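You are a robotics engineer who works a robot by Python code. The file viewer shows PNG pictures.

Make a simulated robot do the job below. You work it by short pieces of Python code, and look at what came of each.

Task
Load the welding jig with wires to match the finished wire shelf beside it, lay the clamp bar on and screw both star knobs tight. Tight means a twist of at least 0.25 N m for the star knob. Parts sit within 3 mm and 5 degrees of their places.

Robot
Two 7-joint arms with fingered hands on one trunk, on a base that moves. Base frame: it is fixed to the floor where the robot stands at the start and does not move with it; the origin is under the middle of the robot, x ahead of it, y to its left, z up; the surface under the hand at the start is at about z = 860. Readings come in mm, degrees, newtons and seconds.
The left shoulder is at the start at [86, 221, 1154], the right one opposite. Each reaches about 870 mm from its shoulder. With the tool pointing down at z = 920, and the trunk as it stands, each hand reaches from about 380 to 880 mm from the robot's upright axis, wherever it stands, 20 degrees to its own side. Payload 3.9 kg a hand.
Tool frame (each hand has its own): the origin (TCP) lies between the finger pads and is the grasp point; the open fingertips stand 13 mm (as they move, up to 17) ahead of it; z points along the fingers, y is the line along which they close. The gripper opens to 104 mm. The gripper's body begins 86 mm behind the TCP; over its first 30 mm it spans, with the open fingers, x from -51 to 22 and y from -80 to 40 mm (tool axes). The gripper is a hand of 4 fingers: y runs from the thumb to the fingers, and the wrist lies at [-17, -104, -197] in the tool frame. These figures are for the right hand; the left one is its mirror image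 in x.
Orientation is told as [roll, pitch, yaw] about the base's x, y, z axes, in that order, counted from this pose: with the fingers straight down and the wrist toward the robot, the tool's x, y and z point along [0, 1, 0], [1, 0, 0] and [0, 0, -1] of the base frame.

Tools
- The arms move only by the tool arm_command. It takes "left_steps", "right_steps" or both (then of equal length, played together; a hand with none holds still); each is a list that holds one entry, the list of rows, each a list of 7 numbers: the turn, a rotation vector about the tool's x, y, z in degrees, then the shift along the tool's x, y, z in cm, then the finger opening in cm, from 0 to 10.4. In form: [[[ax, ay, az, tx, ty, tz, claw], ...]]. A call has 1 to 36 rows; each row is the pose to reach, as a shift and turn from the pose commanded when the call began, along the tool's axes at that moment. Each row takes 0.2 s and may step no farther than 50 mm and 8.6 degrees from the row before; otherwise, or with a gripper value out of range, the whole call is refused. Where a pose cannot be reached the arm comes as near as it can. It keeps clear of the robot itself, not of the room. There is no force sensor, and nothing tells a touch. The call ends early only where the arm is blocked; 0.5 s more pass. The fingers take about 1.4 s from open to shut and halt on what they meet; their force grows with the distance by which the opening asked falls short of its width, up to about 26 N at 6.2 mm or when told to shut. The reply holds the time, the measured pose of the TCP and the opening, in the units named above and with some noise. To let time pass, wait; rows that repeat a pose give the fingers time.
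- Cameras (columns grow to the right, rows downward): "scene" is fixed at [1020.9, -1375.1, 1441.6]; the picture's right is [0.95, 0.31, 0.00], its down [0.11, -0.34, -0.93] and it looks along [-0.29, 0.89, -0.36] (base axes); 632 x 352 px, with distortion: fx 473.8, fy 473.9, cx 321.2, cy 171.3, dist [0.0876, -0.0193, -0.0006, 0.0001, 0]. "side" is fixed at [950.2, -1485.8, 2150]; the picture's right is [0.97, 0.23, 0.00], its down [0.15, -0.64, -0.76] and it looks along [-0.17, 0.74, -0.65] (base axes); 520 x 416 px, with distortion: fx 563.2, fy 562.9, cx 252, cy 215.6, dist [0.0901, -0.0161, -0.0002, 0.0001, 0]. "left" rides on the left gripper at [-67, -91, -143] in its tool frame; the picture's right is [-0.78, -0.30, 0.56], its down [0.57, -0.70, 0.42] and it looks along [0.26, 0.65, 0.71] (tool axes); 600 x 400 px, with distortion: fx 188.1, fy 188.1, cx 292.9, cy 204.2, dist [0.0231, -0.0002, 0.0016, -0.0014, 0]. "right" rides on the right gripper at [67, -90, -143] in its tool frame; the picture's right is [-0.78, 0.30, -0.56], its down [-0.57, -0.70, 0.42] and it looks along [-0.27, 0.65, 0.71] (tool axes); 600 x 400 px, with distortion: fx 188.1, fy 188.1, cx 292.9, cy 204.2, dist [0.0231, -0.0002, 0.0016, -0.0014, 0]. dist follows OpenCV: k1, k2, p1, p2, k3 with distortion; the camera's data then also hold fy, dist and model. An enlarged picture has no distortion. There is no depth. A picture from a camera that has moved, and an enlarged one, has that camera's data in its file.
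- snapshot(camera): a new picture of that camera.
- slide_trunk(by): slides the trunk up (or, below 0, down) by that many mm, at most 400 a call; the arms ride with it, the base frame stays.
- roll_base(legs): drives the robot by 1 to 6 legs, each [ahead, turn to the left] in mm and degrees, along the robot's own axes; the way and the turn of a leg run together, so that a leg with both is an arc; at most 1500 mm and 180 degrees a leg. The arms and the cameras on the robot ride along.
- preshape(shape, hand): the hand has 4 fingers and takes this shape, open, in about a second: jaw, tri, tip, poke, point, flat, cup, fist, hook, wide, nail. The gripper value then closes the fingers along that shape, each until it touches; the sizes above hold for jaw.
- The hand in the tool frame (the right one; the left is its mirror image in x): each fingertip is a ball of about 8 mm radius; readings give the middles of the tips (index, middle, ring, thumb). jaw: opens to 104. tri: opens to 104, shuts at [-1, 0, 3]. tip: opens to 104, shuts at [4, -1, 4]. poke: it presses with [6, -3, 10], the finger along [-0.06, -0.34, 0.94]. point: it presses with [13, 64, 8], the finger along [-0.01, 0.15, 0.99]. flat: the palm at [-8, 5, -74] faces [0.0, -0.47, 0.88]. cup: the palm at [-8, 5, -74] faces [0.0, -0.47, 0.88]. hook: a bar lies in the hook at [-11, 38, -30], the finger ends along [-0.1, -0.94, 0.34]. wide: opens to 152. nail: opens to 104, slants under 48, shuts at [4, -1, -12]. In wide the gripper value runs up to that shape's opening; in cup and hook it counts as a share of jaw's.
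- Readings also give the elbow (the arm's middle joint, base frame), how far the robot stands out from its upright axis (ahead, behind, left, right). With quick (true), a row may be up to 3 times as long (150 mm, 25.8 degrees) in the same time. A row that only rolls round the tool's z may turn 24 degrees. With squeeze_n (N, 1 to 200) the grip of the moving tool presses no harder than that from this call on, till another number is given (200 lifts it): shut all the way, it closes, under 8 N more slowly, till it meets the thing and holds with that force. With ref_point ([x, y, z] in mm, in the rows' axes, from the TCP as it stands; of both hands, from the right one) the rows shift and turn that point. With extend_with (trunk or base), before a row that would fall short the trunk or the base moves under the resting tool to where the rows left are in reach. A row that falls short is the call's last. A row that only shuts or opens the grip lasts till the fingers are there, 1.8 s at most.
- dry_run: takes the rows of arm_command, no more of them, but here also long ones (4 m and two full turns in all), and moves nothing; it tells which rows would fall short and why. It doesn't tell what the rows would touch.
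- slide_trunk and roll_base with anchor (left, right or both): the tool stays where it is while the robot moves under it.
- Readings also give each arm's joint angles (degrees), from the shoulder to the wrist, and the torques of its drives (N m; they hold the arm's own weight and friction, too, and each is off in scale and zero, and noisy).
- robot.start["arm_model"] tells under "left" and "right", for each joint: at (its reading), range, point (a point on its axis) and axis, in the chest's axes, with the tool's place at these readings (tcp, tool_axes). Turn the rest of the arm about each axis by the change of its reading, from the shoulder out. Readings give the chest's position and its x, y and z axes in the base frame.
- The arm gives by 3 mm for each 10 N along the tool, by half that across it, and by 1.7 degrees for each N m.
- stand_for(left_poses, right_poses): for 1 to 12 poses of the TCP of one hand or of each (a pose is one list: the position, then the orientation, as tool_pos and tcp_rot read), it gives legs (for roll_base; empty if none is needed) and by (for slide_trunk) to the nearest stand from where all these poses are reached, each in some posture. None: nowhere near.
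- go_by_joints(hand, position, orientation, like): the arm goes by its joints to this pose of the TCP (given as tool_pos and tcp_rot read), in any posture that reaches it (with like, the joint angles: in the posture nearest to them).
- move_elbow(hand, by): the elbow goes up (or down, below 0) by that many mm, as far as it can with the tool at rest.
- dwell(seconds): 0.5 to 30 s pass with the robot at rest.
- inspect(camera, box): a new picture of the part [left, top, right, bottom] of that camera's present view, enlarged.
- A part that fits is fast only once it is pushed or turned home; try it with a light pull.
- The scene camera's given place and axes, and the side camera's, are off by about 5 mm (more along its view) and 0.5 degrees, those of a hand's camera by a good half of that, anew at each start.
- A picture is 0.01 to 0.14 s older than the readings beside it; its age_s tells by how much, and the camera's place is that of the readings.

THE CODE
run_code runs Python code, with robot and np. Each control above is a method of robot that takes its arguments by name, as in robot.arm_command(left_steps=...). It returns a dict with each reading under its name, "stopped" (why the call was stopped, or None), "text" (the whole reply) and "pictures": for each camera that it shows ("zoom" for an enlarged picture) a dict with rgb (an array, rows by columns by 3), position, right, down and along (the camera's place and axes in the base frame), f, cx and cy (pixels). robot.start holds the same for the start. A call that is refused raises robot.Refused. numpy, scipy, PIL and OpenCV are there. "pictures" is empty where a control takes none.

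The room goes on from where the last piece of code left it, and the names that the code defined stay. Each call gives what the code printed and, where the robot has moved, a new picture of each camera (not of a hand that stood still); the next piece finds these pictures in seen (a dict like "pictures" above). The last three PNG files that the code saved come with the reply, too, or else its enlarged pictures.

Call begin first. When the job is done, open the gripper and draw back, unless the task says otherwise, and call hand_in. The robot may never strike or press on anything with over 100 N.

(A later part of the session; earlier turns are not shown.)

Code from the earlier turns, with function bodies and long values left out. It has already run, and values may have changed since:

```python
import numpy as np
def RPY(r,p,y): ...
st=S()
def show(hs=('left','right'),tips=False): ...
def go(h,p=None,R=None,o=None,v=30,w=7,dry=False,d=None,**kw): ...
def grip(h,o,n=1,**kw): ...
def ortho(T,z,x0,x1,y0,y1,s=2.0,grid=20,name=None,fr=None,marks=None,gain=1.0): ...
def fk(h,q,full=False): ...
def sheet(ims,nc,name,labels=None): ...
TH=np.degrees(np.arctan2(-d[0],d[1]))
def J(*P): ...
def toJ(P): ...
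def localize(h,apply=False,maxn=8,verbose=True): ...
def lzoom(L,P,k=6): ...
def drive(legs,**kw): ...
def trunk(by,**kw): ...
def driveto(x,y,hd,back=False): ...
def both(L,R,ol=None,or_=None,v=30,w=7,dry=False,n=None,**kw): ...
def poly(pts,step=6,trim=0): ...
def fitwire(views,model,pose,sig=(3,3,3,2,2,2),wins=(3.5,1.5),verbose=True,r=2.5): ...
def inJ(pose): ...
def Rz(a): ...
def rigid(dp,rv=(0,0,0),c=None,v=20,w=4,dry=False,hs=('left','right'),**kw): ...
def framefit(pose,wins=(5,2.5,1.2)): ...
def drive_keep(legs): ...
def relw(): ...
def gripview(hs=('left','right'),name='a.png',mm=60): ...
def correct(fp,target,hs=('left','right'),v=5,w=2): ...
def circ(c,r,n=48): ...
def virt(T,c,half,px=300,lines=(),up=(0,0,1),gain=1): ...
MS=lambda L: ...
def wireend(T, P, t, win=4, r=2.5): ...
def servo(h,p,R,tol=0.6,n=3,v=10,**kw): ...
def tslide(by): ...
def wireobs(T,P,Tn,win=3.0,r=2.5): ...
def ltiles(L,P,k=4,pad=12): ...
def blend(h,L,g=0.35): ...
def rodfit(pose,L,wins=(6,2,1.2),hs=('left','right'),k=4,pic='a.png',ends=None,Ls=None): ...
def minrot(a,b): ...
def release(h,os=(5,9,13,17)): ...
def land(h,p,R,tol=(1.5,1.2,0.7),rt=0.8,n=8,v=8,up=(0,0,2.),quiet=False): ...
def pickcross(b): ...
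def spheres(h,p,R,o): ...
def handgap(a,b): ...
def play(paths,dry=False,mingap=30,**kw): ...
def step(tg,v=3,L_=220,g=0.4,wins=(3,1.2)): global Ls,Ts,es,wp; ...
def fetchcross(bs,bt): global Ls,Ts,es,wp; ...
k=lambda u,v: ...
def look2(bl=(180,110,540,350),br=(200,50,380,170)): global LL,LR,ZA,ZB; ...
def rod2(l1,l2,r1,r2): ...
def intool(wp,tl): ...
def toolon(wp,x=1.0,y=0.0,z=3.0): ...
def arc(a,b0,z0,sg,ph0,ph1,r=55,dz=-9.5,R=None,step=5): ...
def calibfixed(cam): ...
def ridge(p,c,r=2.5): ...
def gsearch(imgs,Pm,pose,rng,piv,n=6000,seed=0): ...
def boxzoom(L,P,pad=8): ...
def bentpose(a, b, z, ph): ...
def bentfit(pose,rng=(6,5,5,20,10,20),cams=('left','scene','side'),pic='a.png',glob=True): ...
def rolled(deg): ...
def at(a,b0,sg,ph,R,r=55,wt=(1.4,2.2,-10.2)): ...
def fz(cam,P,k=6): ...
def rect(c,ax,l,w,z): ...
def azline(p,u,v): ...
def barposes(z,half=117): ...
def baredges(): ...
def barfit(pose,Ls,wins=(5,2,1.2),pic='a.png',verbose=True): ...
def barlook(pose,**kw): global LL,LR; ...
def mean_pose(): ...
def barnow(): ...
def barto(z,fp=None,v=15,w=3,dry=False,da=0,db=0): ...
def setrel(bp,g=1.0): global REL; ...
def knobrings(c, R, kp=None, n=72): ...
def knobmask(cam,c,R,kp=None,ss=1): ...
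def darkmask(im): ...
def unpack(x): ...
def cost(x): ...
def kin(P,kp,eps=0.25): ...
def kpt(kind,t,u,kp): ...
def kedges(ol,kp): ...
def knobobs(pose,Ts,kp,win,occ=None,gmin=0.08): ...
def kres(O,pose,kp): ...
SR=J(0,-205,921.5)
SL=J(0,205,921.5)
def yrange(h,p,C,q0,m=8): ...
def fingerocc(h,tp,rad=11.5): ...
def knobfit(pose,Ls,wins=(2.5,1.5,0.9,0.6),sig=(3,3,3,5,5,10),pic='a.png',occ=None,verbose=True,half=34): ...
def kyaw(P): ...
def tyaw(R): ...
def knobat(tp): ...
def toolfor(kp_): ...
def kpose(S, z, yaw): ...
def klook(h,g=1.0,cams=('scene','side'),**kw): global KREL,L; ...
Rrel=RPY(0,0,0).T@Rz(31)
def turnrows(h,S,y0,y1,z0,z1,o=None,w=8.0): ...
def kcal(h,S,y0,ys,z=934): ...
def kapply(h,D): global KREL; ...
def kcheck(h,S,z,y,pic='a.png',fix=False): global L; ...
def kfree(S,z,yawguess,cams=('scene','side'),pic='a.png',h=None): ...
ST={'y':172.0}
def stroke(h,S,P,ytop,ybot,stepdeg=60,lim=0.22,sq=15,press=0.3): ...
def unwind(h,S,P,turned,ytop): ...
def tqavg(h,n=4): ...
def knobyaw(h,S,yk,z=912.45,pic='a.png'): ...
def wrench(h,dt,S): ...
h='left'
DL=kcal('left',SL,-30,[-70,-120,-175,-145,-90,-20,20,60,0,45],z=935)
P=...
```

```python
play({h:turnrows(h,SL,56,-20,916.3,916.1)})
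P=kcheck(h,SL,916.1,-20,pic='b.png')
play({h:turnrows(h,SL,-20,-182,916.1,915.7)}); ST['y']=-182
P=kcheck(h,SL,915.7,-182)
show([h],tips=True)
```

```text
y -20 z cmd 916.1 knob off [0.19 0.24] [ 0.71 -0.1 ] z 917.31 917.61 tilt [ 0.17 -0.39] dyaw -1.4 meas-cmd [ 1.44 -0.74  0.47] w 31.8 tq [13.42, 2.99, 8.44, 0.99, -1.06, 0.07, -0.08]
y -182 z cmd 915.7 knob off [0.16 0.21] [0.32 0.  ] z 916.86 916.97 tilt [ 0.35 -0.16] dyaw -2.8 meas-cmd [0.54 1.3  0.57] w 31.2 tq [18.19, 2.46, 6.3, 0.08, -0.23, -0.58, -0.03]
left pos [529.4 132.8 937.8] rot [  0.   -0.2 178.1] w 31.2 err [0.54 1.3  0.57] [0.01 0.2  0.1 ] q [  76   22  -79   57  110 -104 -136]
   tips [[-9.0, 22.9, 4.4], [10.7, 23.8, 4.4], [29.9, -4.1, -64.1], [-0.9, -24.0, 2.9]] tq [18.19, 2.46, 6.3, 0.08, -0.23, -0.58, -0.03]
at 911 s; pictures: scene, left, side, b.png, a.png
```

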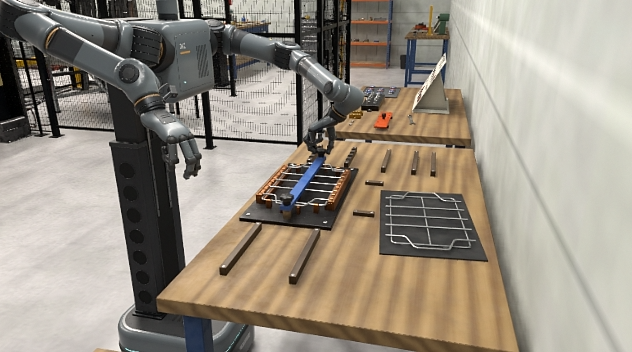

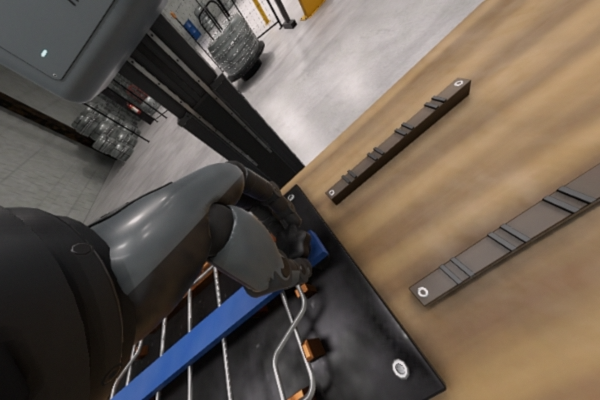

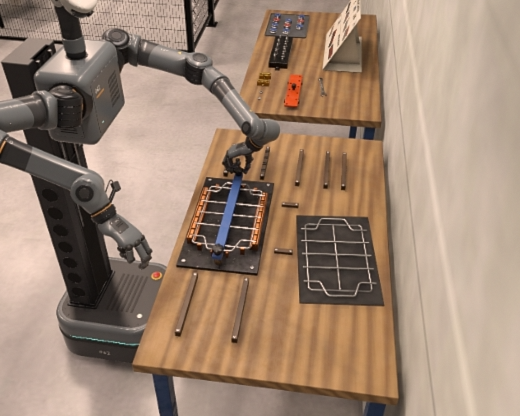

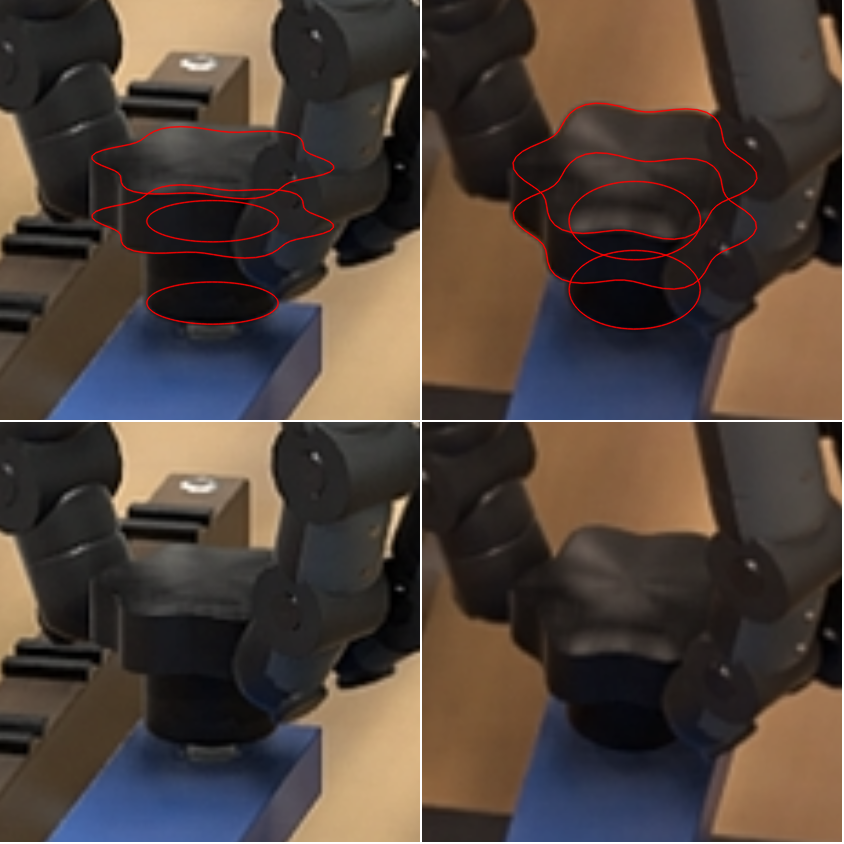

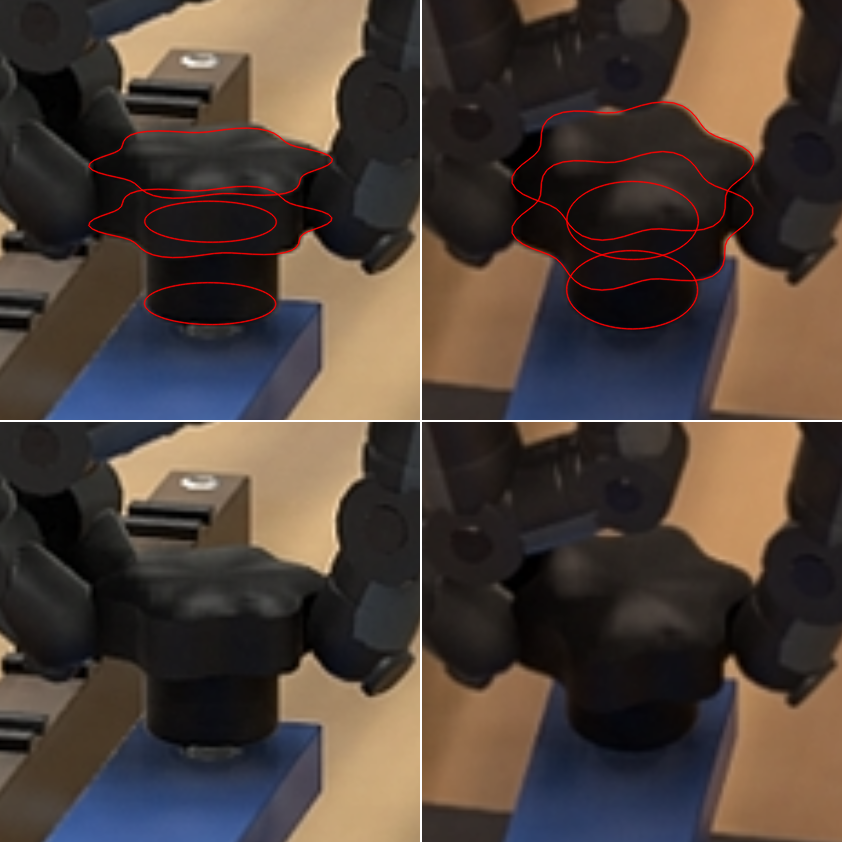

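```python
P=unwind(h,SL,P,0,64)
for i in range(4):
    hit,t=stroke(h,SL,P,64,-184,stepdeg=62)
    if hit: print('hit'); break
    zp=P[0][2]; P=unwind(h,SL,P,t,64)
    if zp-P[0][2]<0.4: print('no advance'); break
```

```text
knob off [ 0.62 -0.08] z 916.99 yaw -153.9 mod60 26.1
  [(55, 32.1, -0.1), (-7, 31.9, -0.16), (-69, 31.5, -0.22), (-131, 32.3, -0.14), (-184, 32.4, -0.14)]
 knob off [ 0.5  -0.01] z 916.18 yaw -35.1 mod60 24.9
  [(54, 34.0, -0.02), (-8, 32.8, 0.16), (-70, 32.5, -0.02), (-132, 32.9, -0.09), (-184, 33.0, -0.02)]
 knob off [0.42 0.02] z 915.44 yaw 88.2 mod60 28.2
  [(57, 31.5, -0.1), (-5, 31.4, -0.09), (-67, 31.8, -0.12), (-129, 32.0, -0.17), (-184, 32.0, -0.21)]
 knob off [ 0.56 -0.04] z 914.58 yaw -154.9 mod60 25.1
  [(54, 29.7, -0.06), (-8, 29.5, 0.0), (-70, 28.9, 0.1), (-132, 30.4, -0.01), (-184, 30.5, -0.06)]
 knob off [ 0.59 -0.46] z 913.87 yaw -30.6 mod60 29.4
at 999 s; pictures: scene, left, side, a.png
```

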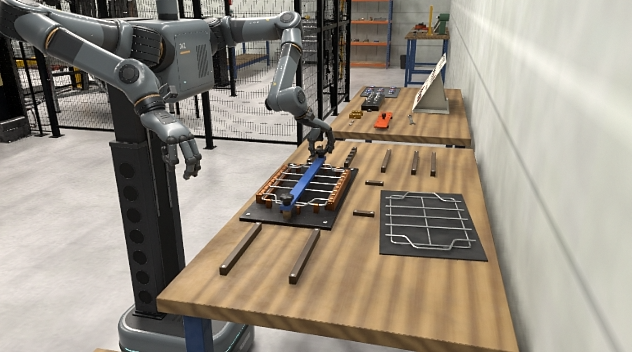

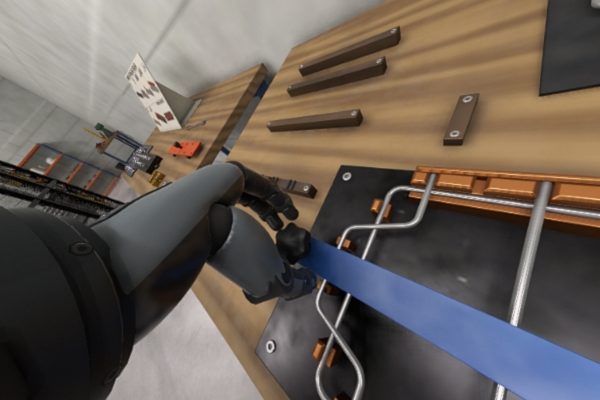

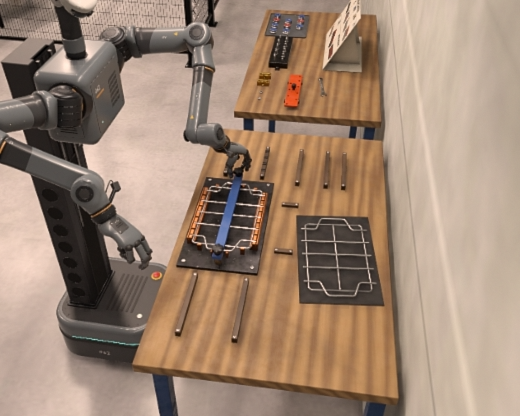

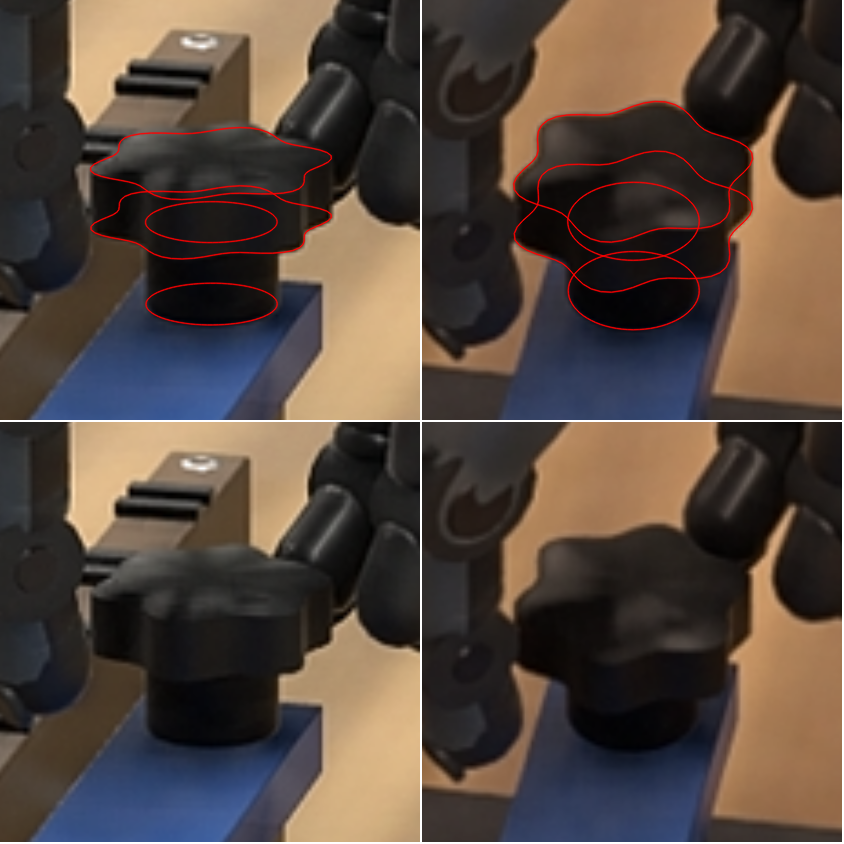

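```python
show([h])
hit,t=stroke(h,SL,P,64,-184,stepdeg=41,lim=0.3)
P=unwind(h,SL,P,t,64); show([h])
q=np.array(st.last[h+'_joint angles']); Pp,RR,pts,axs=fk(h,q,True)
print('j7 axis in tool',RR.T@axs[6],'moment arm',RR.T@np.cross(axs[6],Pp-pts[6]))
```

```text
left pos [527.9 128.4 936.6] rot [ 0.  -0.1 58.2] w 50.4 err [ 0.19 -0.75  1.02] [ 0.08 -0.05  0.2 ] q [  95   33 -114  105   68  -82  152]
  [(58, 33.5, -0.1), (17, 33.4, 0.03), (-24, 32.3, 0.01), (-65, 32.3, -0.06), (-106, 32.7, -0.13), (-147, 32.7, -0.05), (-184, 32.4, -0.22)]
 knob off [ 0.56 -0.25] z 913.03 yaw 85.9 mod60 25.9
left pos [529.3 127.8 934.8] rot [ 0.1 -0.3 58.1] w 51.0 err [ 1.59 -1.35 -0.06] [ 0.31 -0.07  0.1 ] q [  95   33 -113  105   69  -82  152]
j7 axis in tool [ 0.  -0.6 -0.8] moment arm [-34.91  13.42 -10.11]
at 1020 s; pictures: scene, side, a.png
```

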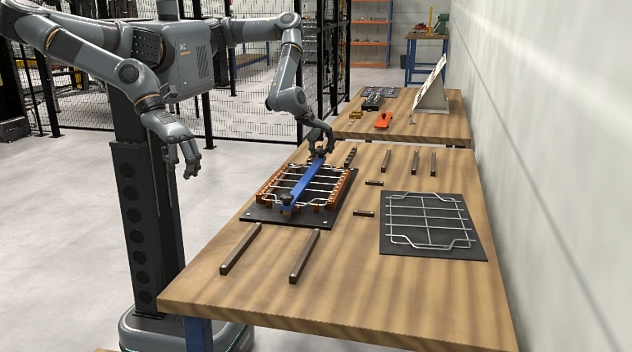

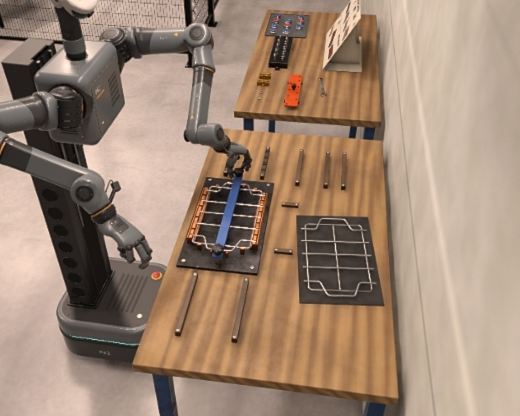

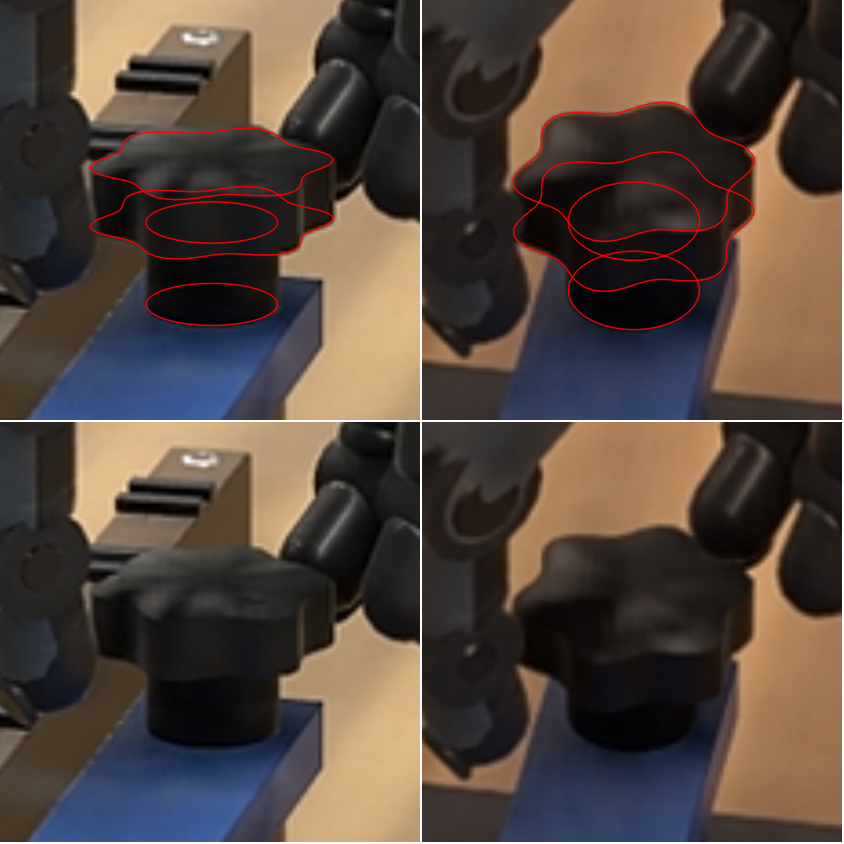

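```python
hit,t=stroke(h,SL,P,64,-184,stepdeg=12,lim=0.38,sq=26,press=0.1)
print(hit,t); show([h],tips=True)
m1,s=tqavg(h)
yk=knobyaw(h,SL,ST['y']+31+6,z=912.7); print('knob',yk,'lag',yk-31-ST['y'],m1)
```

```text
[(55, 29.4, -0.09), (43, 30.7, 0.02), (31, 29.3, 0.02), (19, 28.4, -0.15), (7, 28.5, -0.23), (-5, 28.5, -0.1), (-17, 28.6, -0.22), (-29, 28.0, -0.34), (-41, 27.7, -0.44)]
True 96.0
left pos [527.  130.8 934.1] rot [  0.3  -0.1 -40.5] w 27.7 err [ 0.9   0.01 -0.03] [ 0.16 -0.27  0.56] q [  97   56 -130  110   17  -14   92]
   tips [[-8.5, 23.7, 3.9], [11.2, 22.9, 3.7], [29.7, -3.5, -64.5], [-1.5, -22.3, 2.9]] tq [16.64, 2.3, 7.39, -1.76, -0.53, 0.0, -0.44]
knob -3.718595407033331 lag 6.339976789338678 [16.14  2.6   7.64 -1.44 -0.61 -0.04 -0.41]
at 1031 s; pictures: scene, left, side, a.png
```

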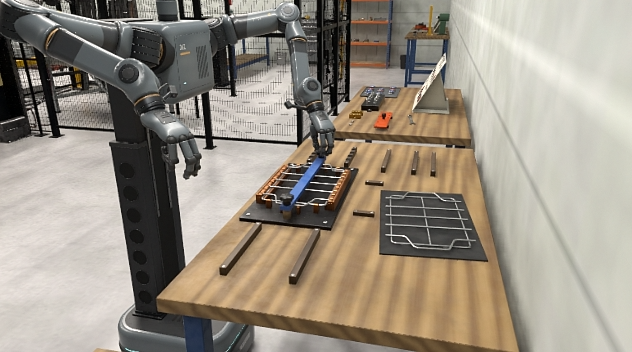

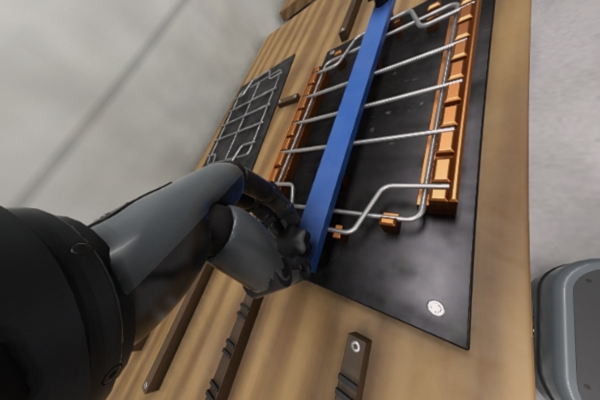

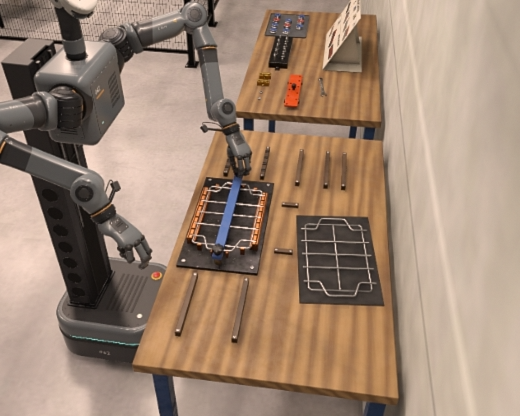

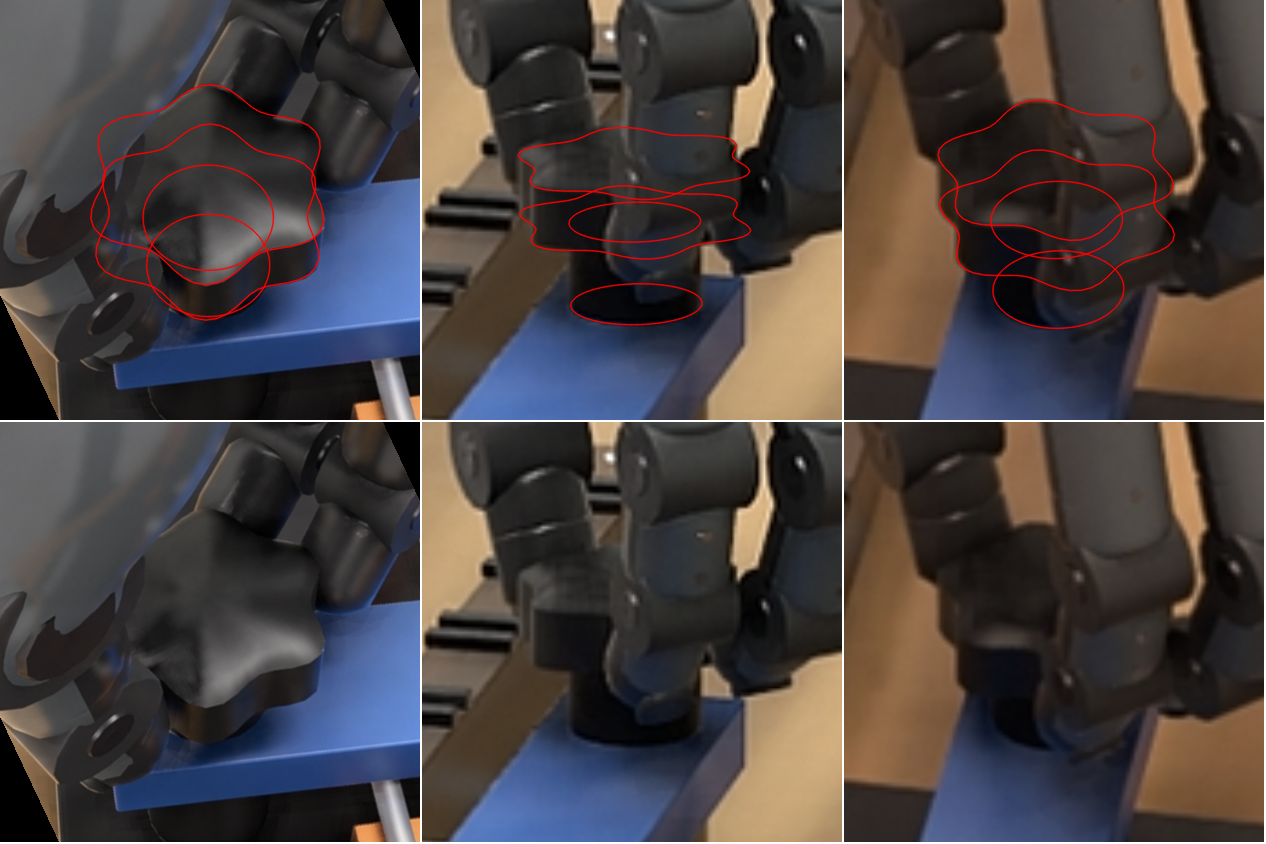

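```python
for i in range(2):
    y1=ST['y']-7; play({h:turnrows(h,SL,ST['y'],y1,ST['z'],ST['z'],w=3.5)}); ST['y']=y1
    m1,s=tqavg(h); yk=knobyaw(h,SL,yk-6,z=912.7)
    print(round(y1),'tq',m1,'knob',round(yk,1),'lag',round(yk-31-y1,1),'w',st.last[h+'_gripper_width'],st.last[h+'_joint angles'])
    if abs(m1[6])>0.52 or yk-31-y1>14: break
grip(h,31); grip(h,36); grip(h,44); grip(h,52)
m0,s0=tqavg(h); print(m0,m1-m0,'wrench',wrench(h,m1-m0,SL))
go(h,d=[0,0,25],v=8); go(h,d=[0,0,70],v=20)
P=kfree(SL,912.7,yk); KL_final=P
Pr=kfree(SR,912.6,94.2,pic='b.png')
```

```text
-48 tq [16.09  2.35  7.41 -1.17 -0.53  0.25 -0.44] knob -10.9 lag 6.1 w 27.5 [97.3, 55.6, -131.0, 107.5, 15.3, -7.4, 87.9]
-55 tq [16.1   2.09  7.35 -1.11 -0.42  0.49 -0.42] knob -14.0 lag 10.0 w 27.4 [98.0, 54.8, -132.2, 104.6, 14.4, -0.3, 84.2]
[15.79  2.52  6.91 -1.42 -0.08  0.12  0.01] [ 0.31 -0.42  0.44  0.3  -0.34  0.37 -0.43] wrench [ 0.27 -0.13  0.35 -0.04  0.03 -0.57]
 knob off [ 0.51 -0.16] z 913.05 yaw -12.9 mod60 47.1
 knob off [ 0.27 -0.57] z 912.66 yaw 94.1 mod60 34.1
at 1046 s; pictures: scene, left, side, a.png, b.png
```

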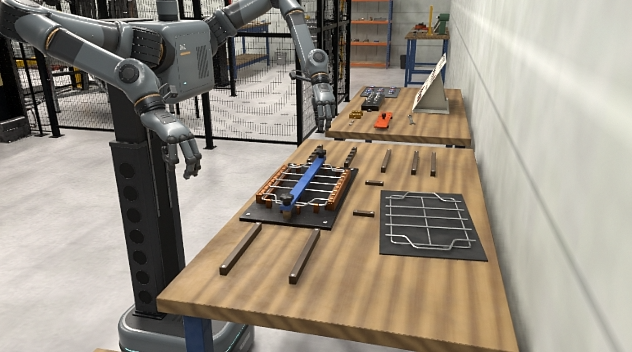

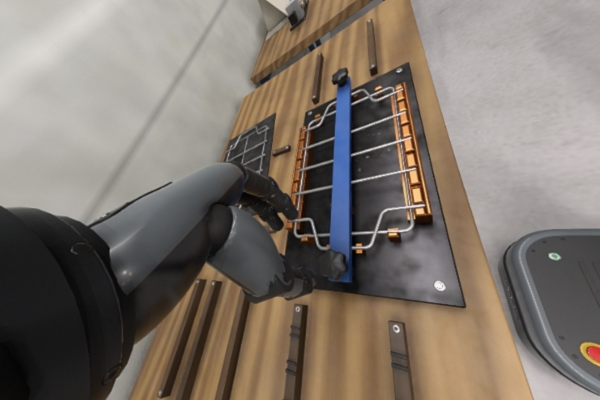

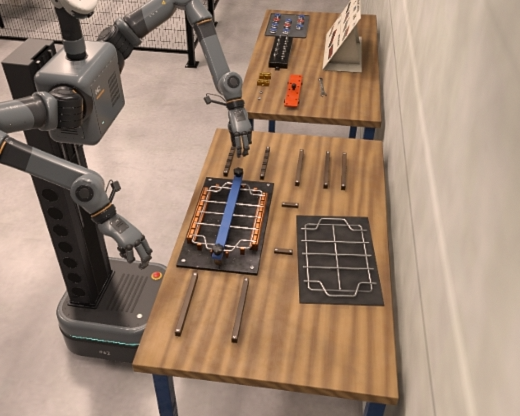

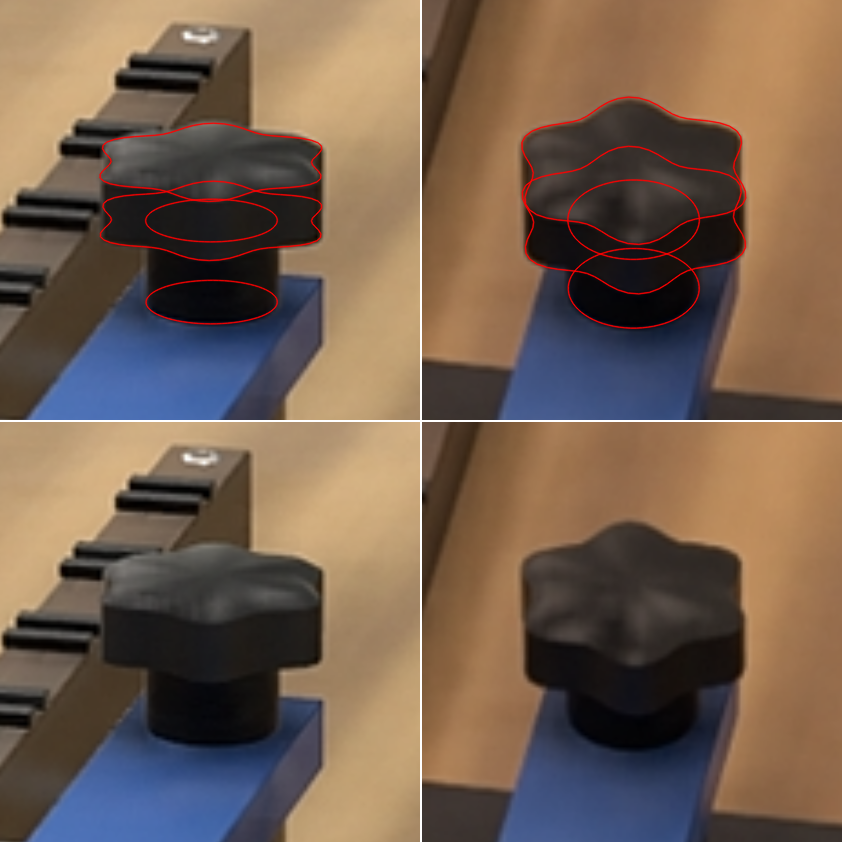

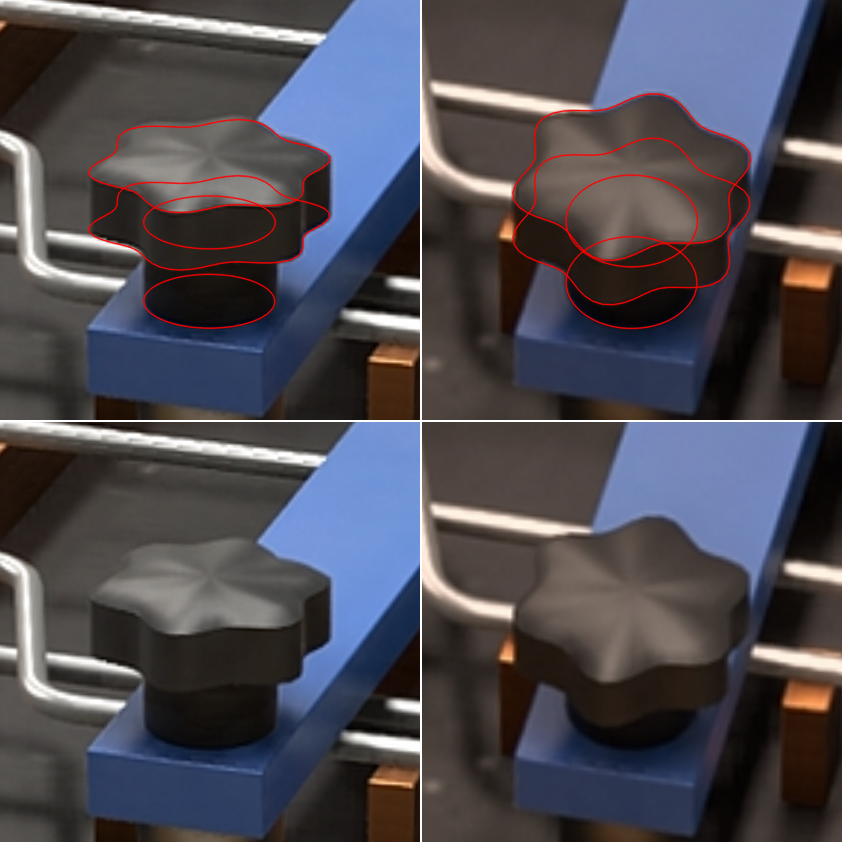

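```python
go('left',[480,300,1080],-35,v=25)
st.last=robot.move_elbow(hand='left',by=-150); print(st.last['stopped'],st.last['left_elbow'])
h='right'; KREL=(np.array([-1.3,0.9,21.5]),Rrel)
go(h,*toolfor(kpose(SR,1010,3.1)),v=25)
go(h,*toolfor(kpose(SR,945,3.1)),v=15,o=52)
L=localize(h); blend(h,L,0.5)
go(h,*toolfor(kpose(SR,912.8,3.1)),v=6); ST['y']=3.1; ST['z']=912.7
L=localize(h); print('knob in tool',L['tool'][1].T@(Pr[0]-L['tool'][0])); show([h],tips=True)
```

```text
None [108.4, 546.0, 1267.7]
right loc ['j3', 'f3', 'j2', 's4', 's3', 'f4', 's2', 'f2'] res 0.6 true-meas [ 0.97 -0.35  0.29  0.02 -0.05  0.  ] true-cmd [2.1  0.15 0.49] [-0.19  0.14  0.1 ]
right loc ['f3', 's4', 's3'] res 0.6 true-meas [ 0.47  0.59  0.57  0.08 -0.12  0.03] true-cmd [ 0.7  -0.51  2.47] [ 0.09 -0.32  0.03]
knob in tool [-1.36  0.32 24.1 ]
right pos [ 563.  -277.6  936.2] rot [ 0.  -0.2  3.1] w 50.6 err [ 0.24 -1.1   1.9 ] [ 0.01 -0.2  -0.  ] q [  74   89 -112  114   27  -27   86]
   tips [[9.9, 33.4, 3.8], [-10.8, 34.2, 3.7], [-30.6, -6.8, -53.9], [0.7, -35.6, 3.0]] tq [12.74, 6.55, 8.13, -0.12, -0.61, 0.08, 0.03]
at 1058 s; pictures: scene, right, left, side, 3970_zoom.png, 3971_zoom.png, 3972_zoom.png
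```

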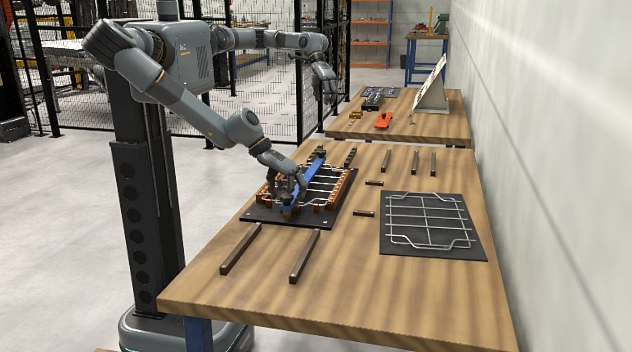

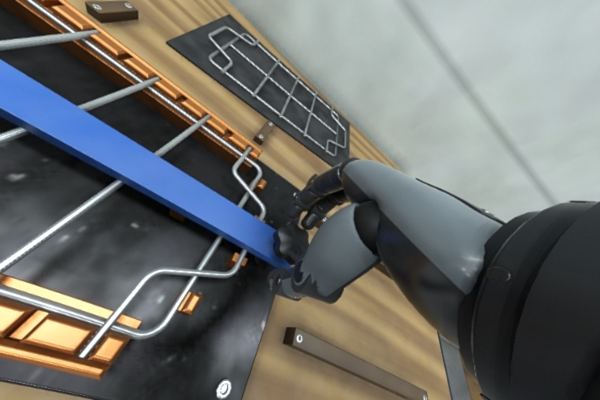

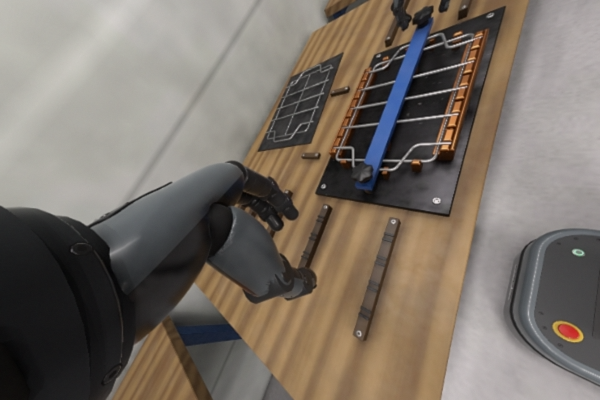

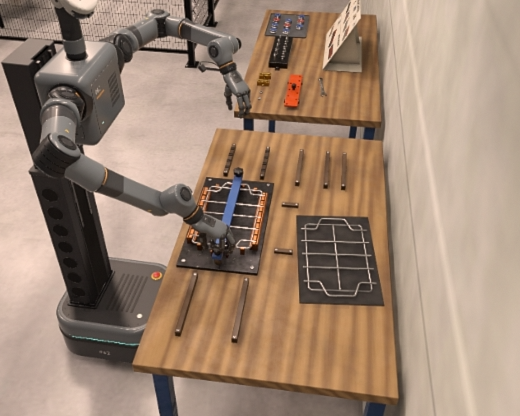

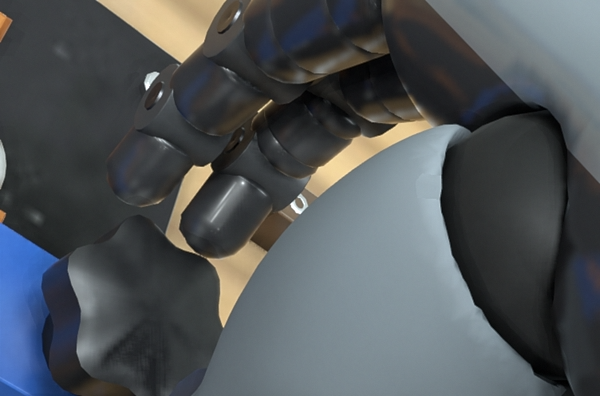

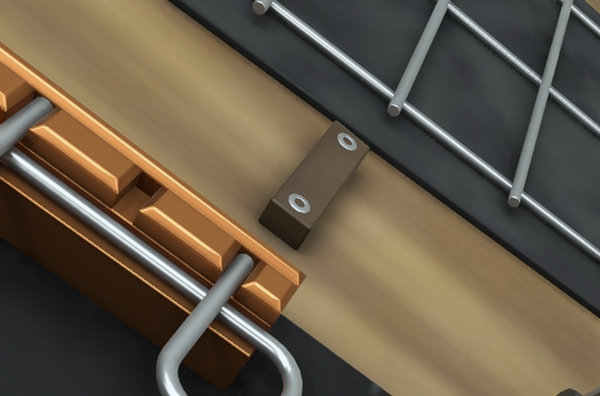

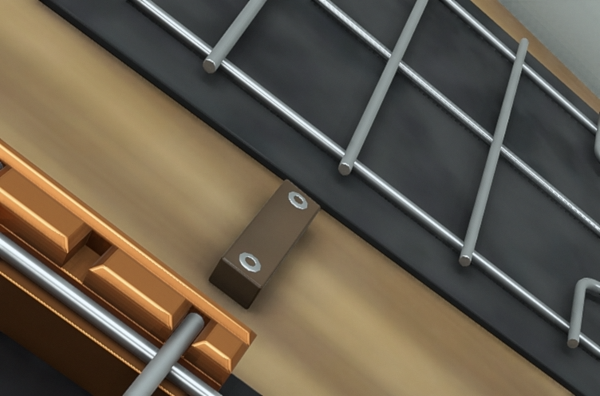

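```python
ST['z']=911.3
go(h,*toolfor(kpose(SR,ST['z'],3.1)),v=3)
grip(h,42); grip(h,20,squeeze_n=26)
yk=94.1
for i in range(5):
    y1=ST['y']-2; play({h:turnrows(h,SR,ST['y'],y1,ST['z'],ST['z'],w=1)}); ST['y']=y1
    m1,s=tqavg(h,3); yk=knobyaw(h,SR,yk,z=912.6)
    print(round(y1,1),'tq',m1,'knob',round(yk,1),'w',st.last[h+'_gripper_width'])
    if m1[6]>0.44: break
grip(h,31); grip(h,36); grip(h,44); grip(h,52)
m0,s0=tqavg(h); print(m0,m1-m0,'wrench',wrench(h,m1-m0,SR))
go(h,d=[0,0,25],v=8); go(h,d=[0,0,70],v=20)
Pr=kfree(SR,912.6,yk,pic='b.png')
```

```text
1.1 tq [11.92  7.91  7.52 -1.41 -0.56 -0.6  -0.03] knob 93.7 w 29.8
-0.9 tq [11.93  7.72  7.48 -1.11 -0.47 -0.54  0.04] knob 93.8 w 29.0
-2.9 tq [11.6   8.1   7.31 -1.2  -0.45 -0.69  0.13] knob 93.7 w 28.9
-4.9 tq [11.66  8.03  7.24 -1.06 -0.33 -0.71  0.25] knob 93.2 w 28.7
-6.9 tq [11.31  8.01  6.68 -1.13 -0.16 -0.95  0.3 ] knob 93.2 w 28.8
[12.42  6.24  8.18  0.08 -0.75 -0.02  0.03] [-1.11  1.78 -1.51 -1.22  0.59 -0.92  0.28] wrench [-1.76 -2.72 -0.23 -0.01  0.02 -0.51]
 knob off [ 0.32 -0.57] z 912.66 yaw 94.0 mod60 34.0
at 1082 s; pictures: scene, right, side, a.png, b.png
```

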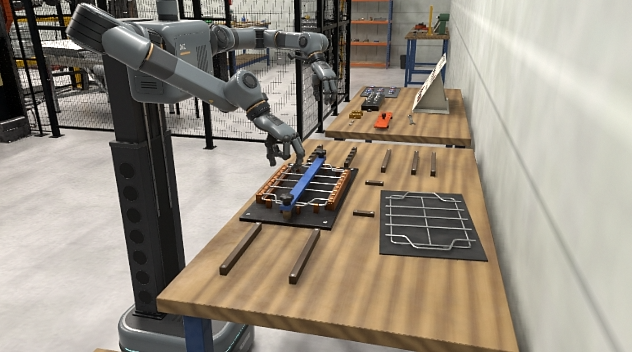

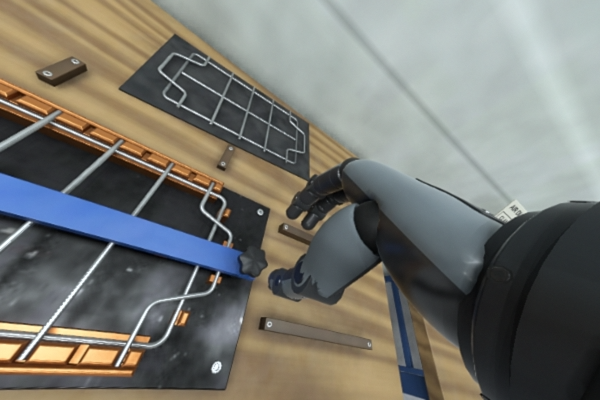

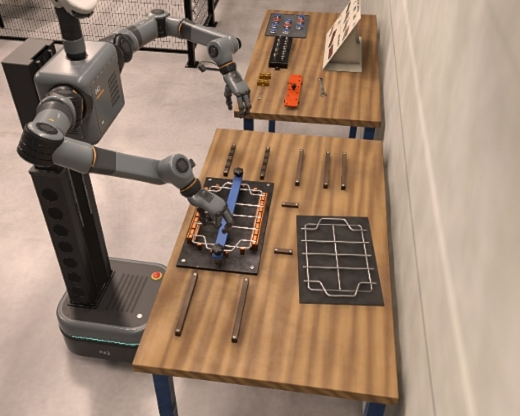

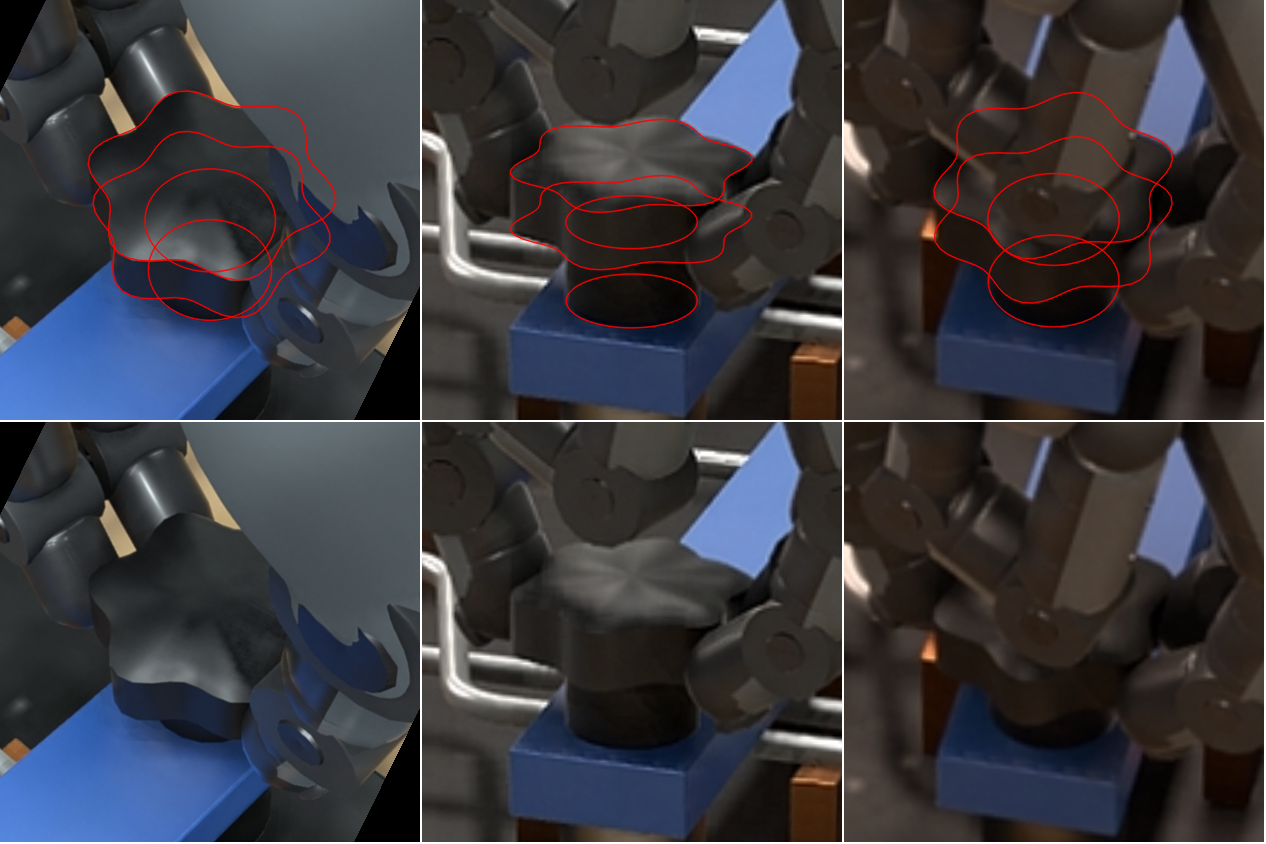

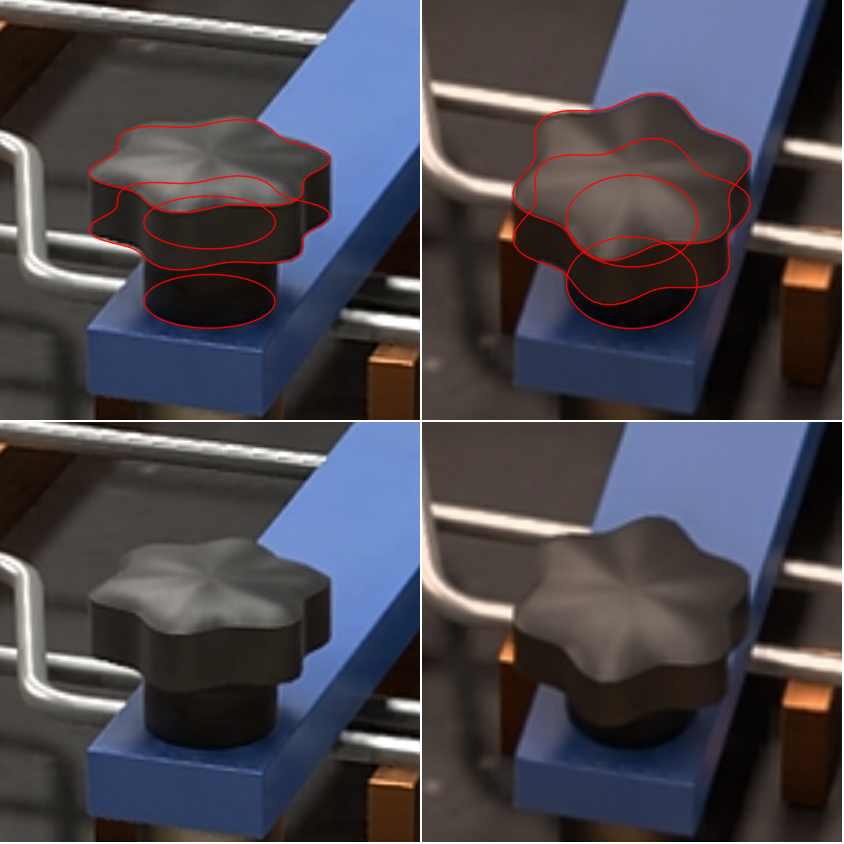

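```python
go('right',[560,-290,1080],3,v=25)
LR=localize('right'); LL=localize('left')
pts=np.array([J(a,b,897) for a in np.linspace(-125,125,6) for b in np.linspace(-240,240,9)])
TR=ltiles(LR,pts,3,pad=15)
ortho(TR,897.5,-140,140,-250,250,s=2.2,grid=60,fr=J,name='a.png')
TS=[fz('side',J(a,b,868),4) for a in (300,430) for b in (-220,-100,20)]
ortho(TS,868,225,505,-345,155,s=2.2,grid=60,fr=J,name='b.png')
```

```text
right loc ['j3', 'f3', 'j2', 'f1', 's4', 's3', 'f4', 's2'] res 0.6 true-meas [-0.34  0.3  -0.52  0.09  0.06  0.02] true-cmd [-2.74 -1.5   0.48] [ 0.08  0.16 -0.08]
left loc ['w3', 'w4', 'j4', 'w2', 'j1', 'b6', 's2', 's1'] res 0.4 true-meas [-0.86 -0.36  0.   -0.04  0.1  -0.05] true-cmd [-0.06 -2.26  1.3 ] [ 0.07 -0.1   0.15]
at 1085 s; pictures: scene, right, side, a.png, b.png
```

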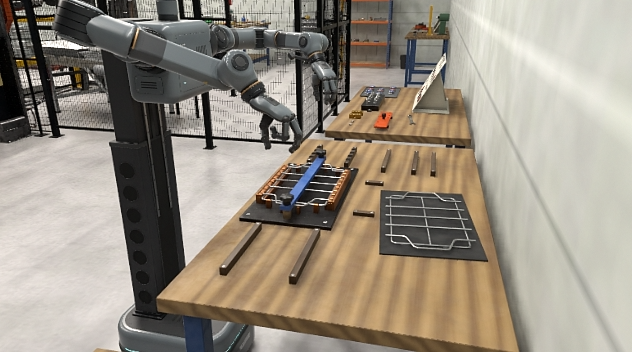

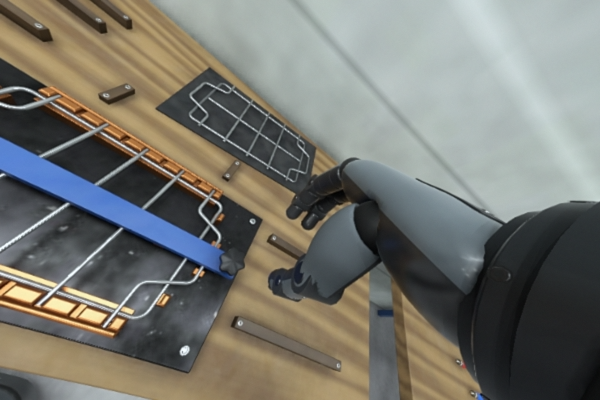

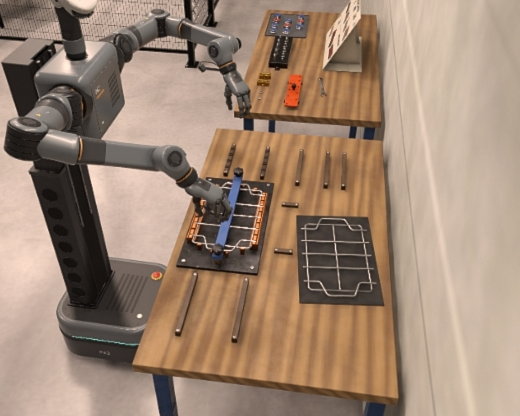

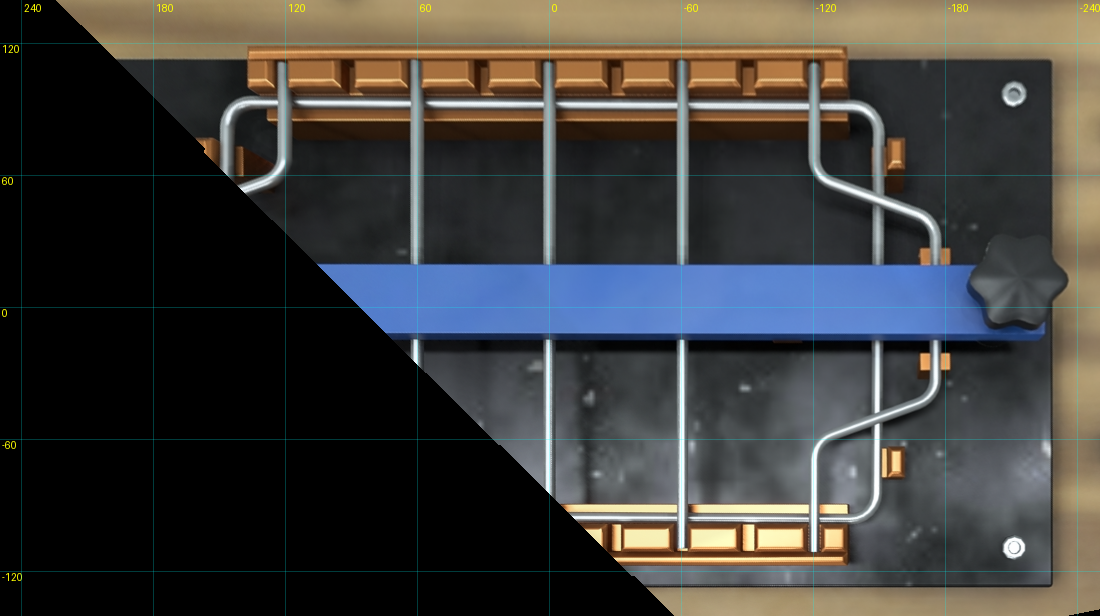

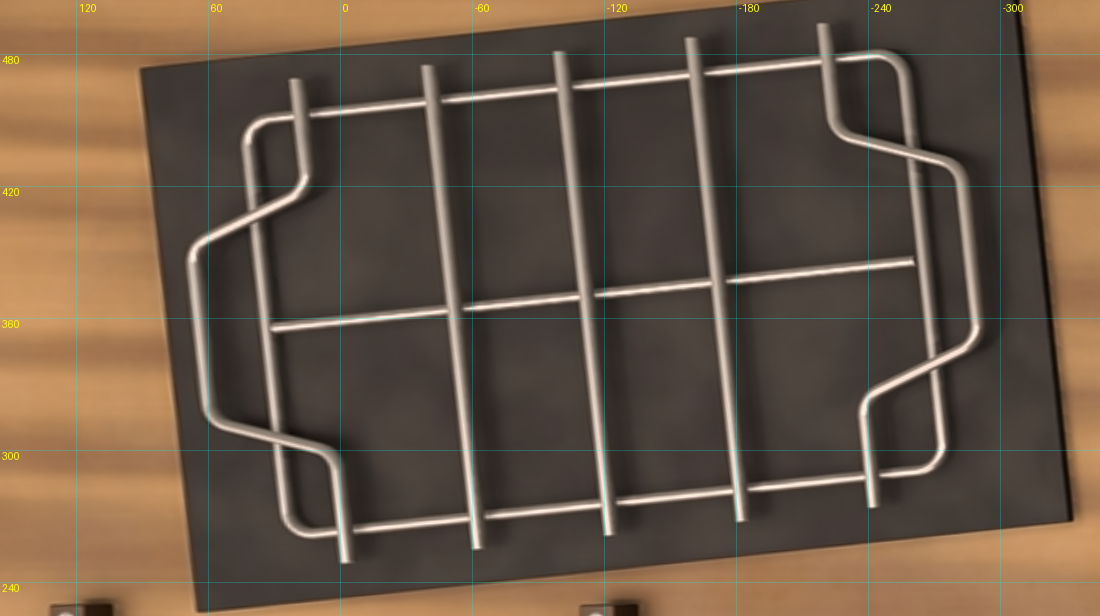

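```python
TL=ltiles(LL,pts,3,pad=15)
ortho(TL,897.5,-140,140,-250,250,s=2.2,grid=60,fr=J,name='a.png')
drive([[-320,0]])
go('right',J(-340,-90,1070),TH,v=25)
go('right',J(-340,-90,895),TH,v=20)
show(['left','right'])
LR=localize('right'); print(toJ(LR['o']))
sp=np.array([J(0,b,892.5) for b in np.linspace(-160,160,12)])
T=ltiles(LR,sp,5,pad=10)
ims=[virt(T,J(0,b,892.5),45,440,[np.array([J(0,-145,892.5),J(0,145,892.5)])])['rgb'] for b in (125,0,-125)]+[virt(T,J(0,b,892.5),45,440,gain=1.6)['rgb'] for b in (125,0,-125)]
sheet(ims,3,'b.png')
```

```text
base [-324.7, 20.2, 2.8] None
left pos [ 171.   279.  1081.7] rot [  0.3   0.  -35.3] w 51.0 err [-0.4 -1.2  1.8] [ 0.08 -0.06  0.  ] q [ 24  87 -24 110 -85  54 168]
right pos [ 213.9 -191.4  894.1] rot [-0.2 -0.1  5.2] w 50.6 err [-1.02  1.76 -0.9 ] [-0.19 -0.12  0.14] q [  66   78 -108  119   15  -40   98]
right loc [] res 0.0 true-meas [0. 0. 0. 0. 0. 0.] true-cmd [-0.82  1.86 -1.3 ] [-0.18 -0.22  0.04]
[-429.25  -20.38 1036.4 ]
at 1092 s; pictures: scene, right, left, side, a.png, b.png
```

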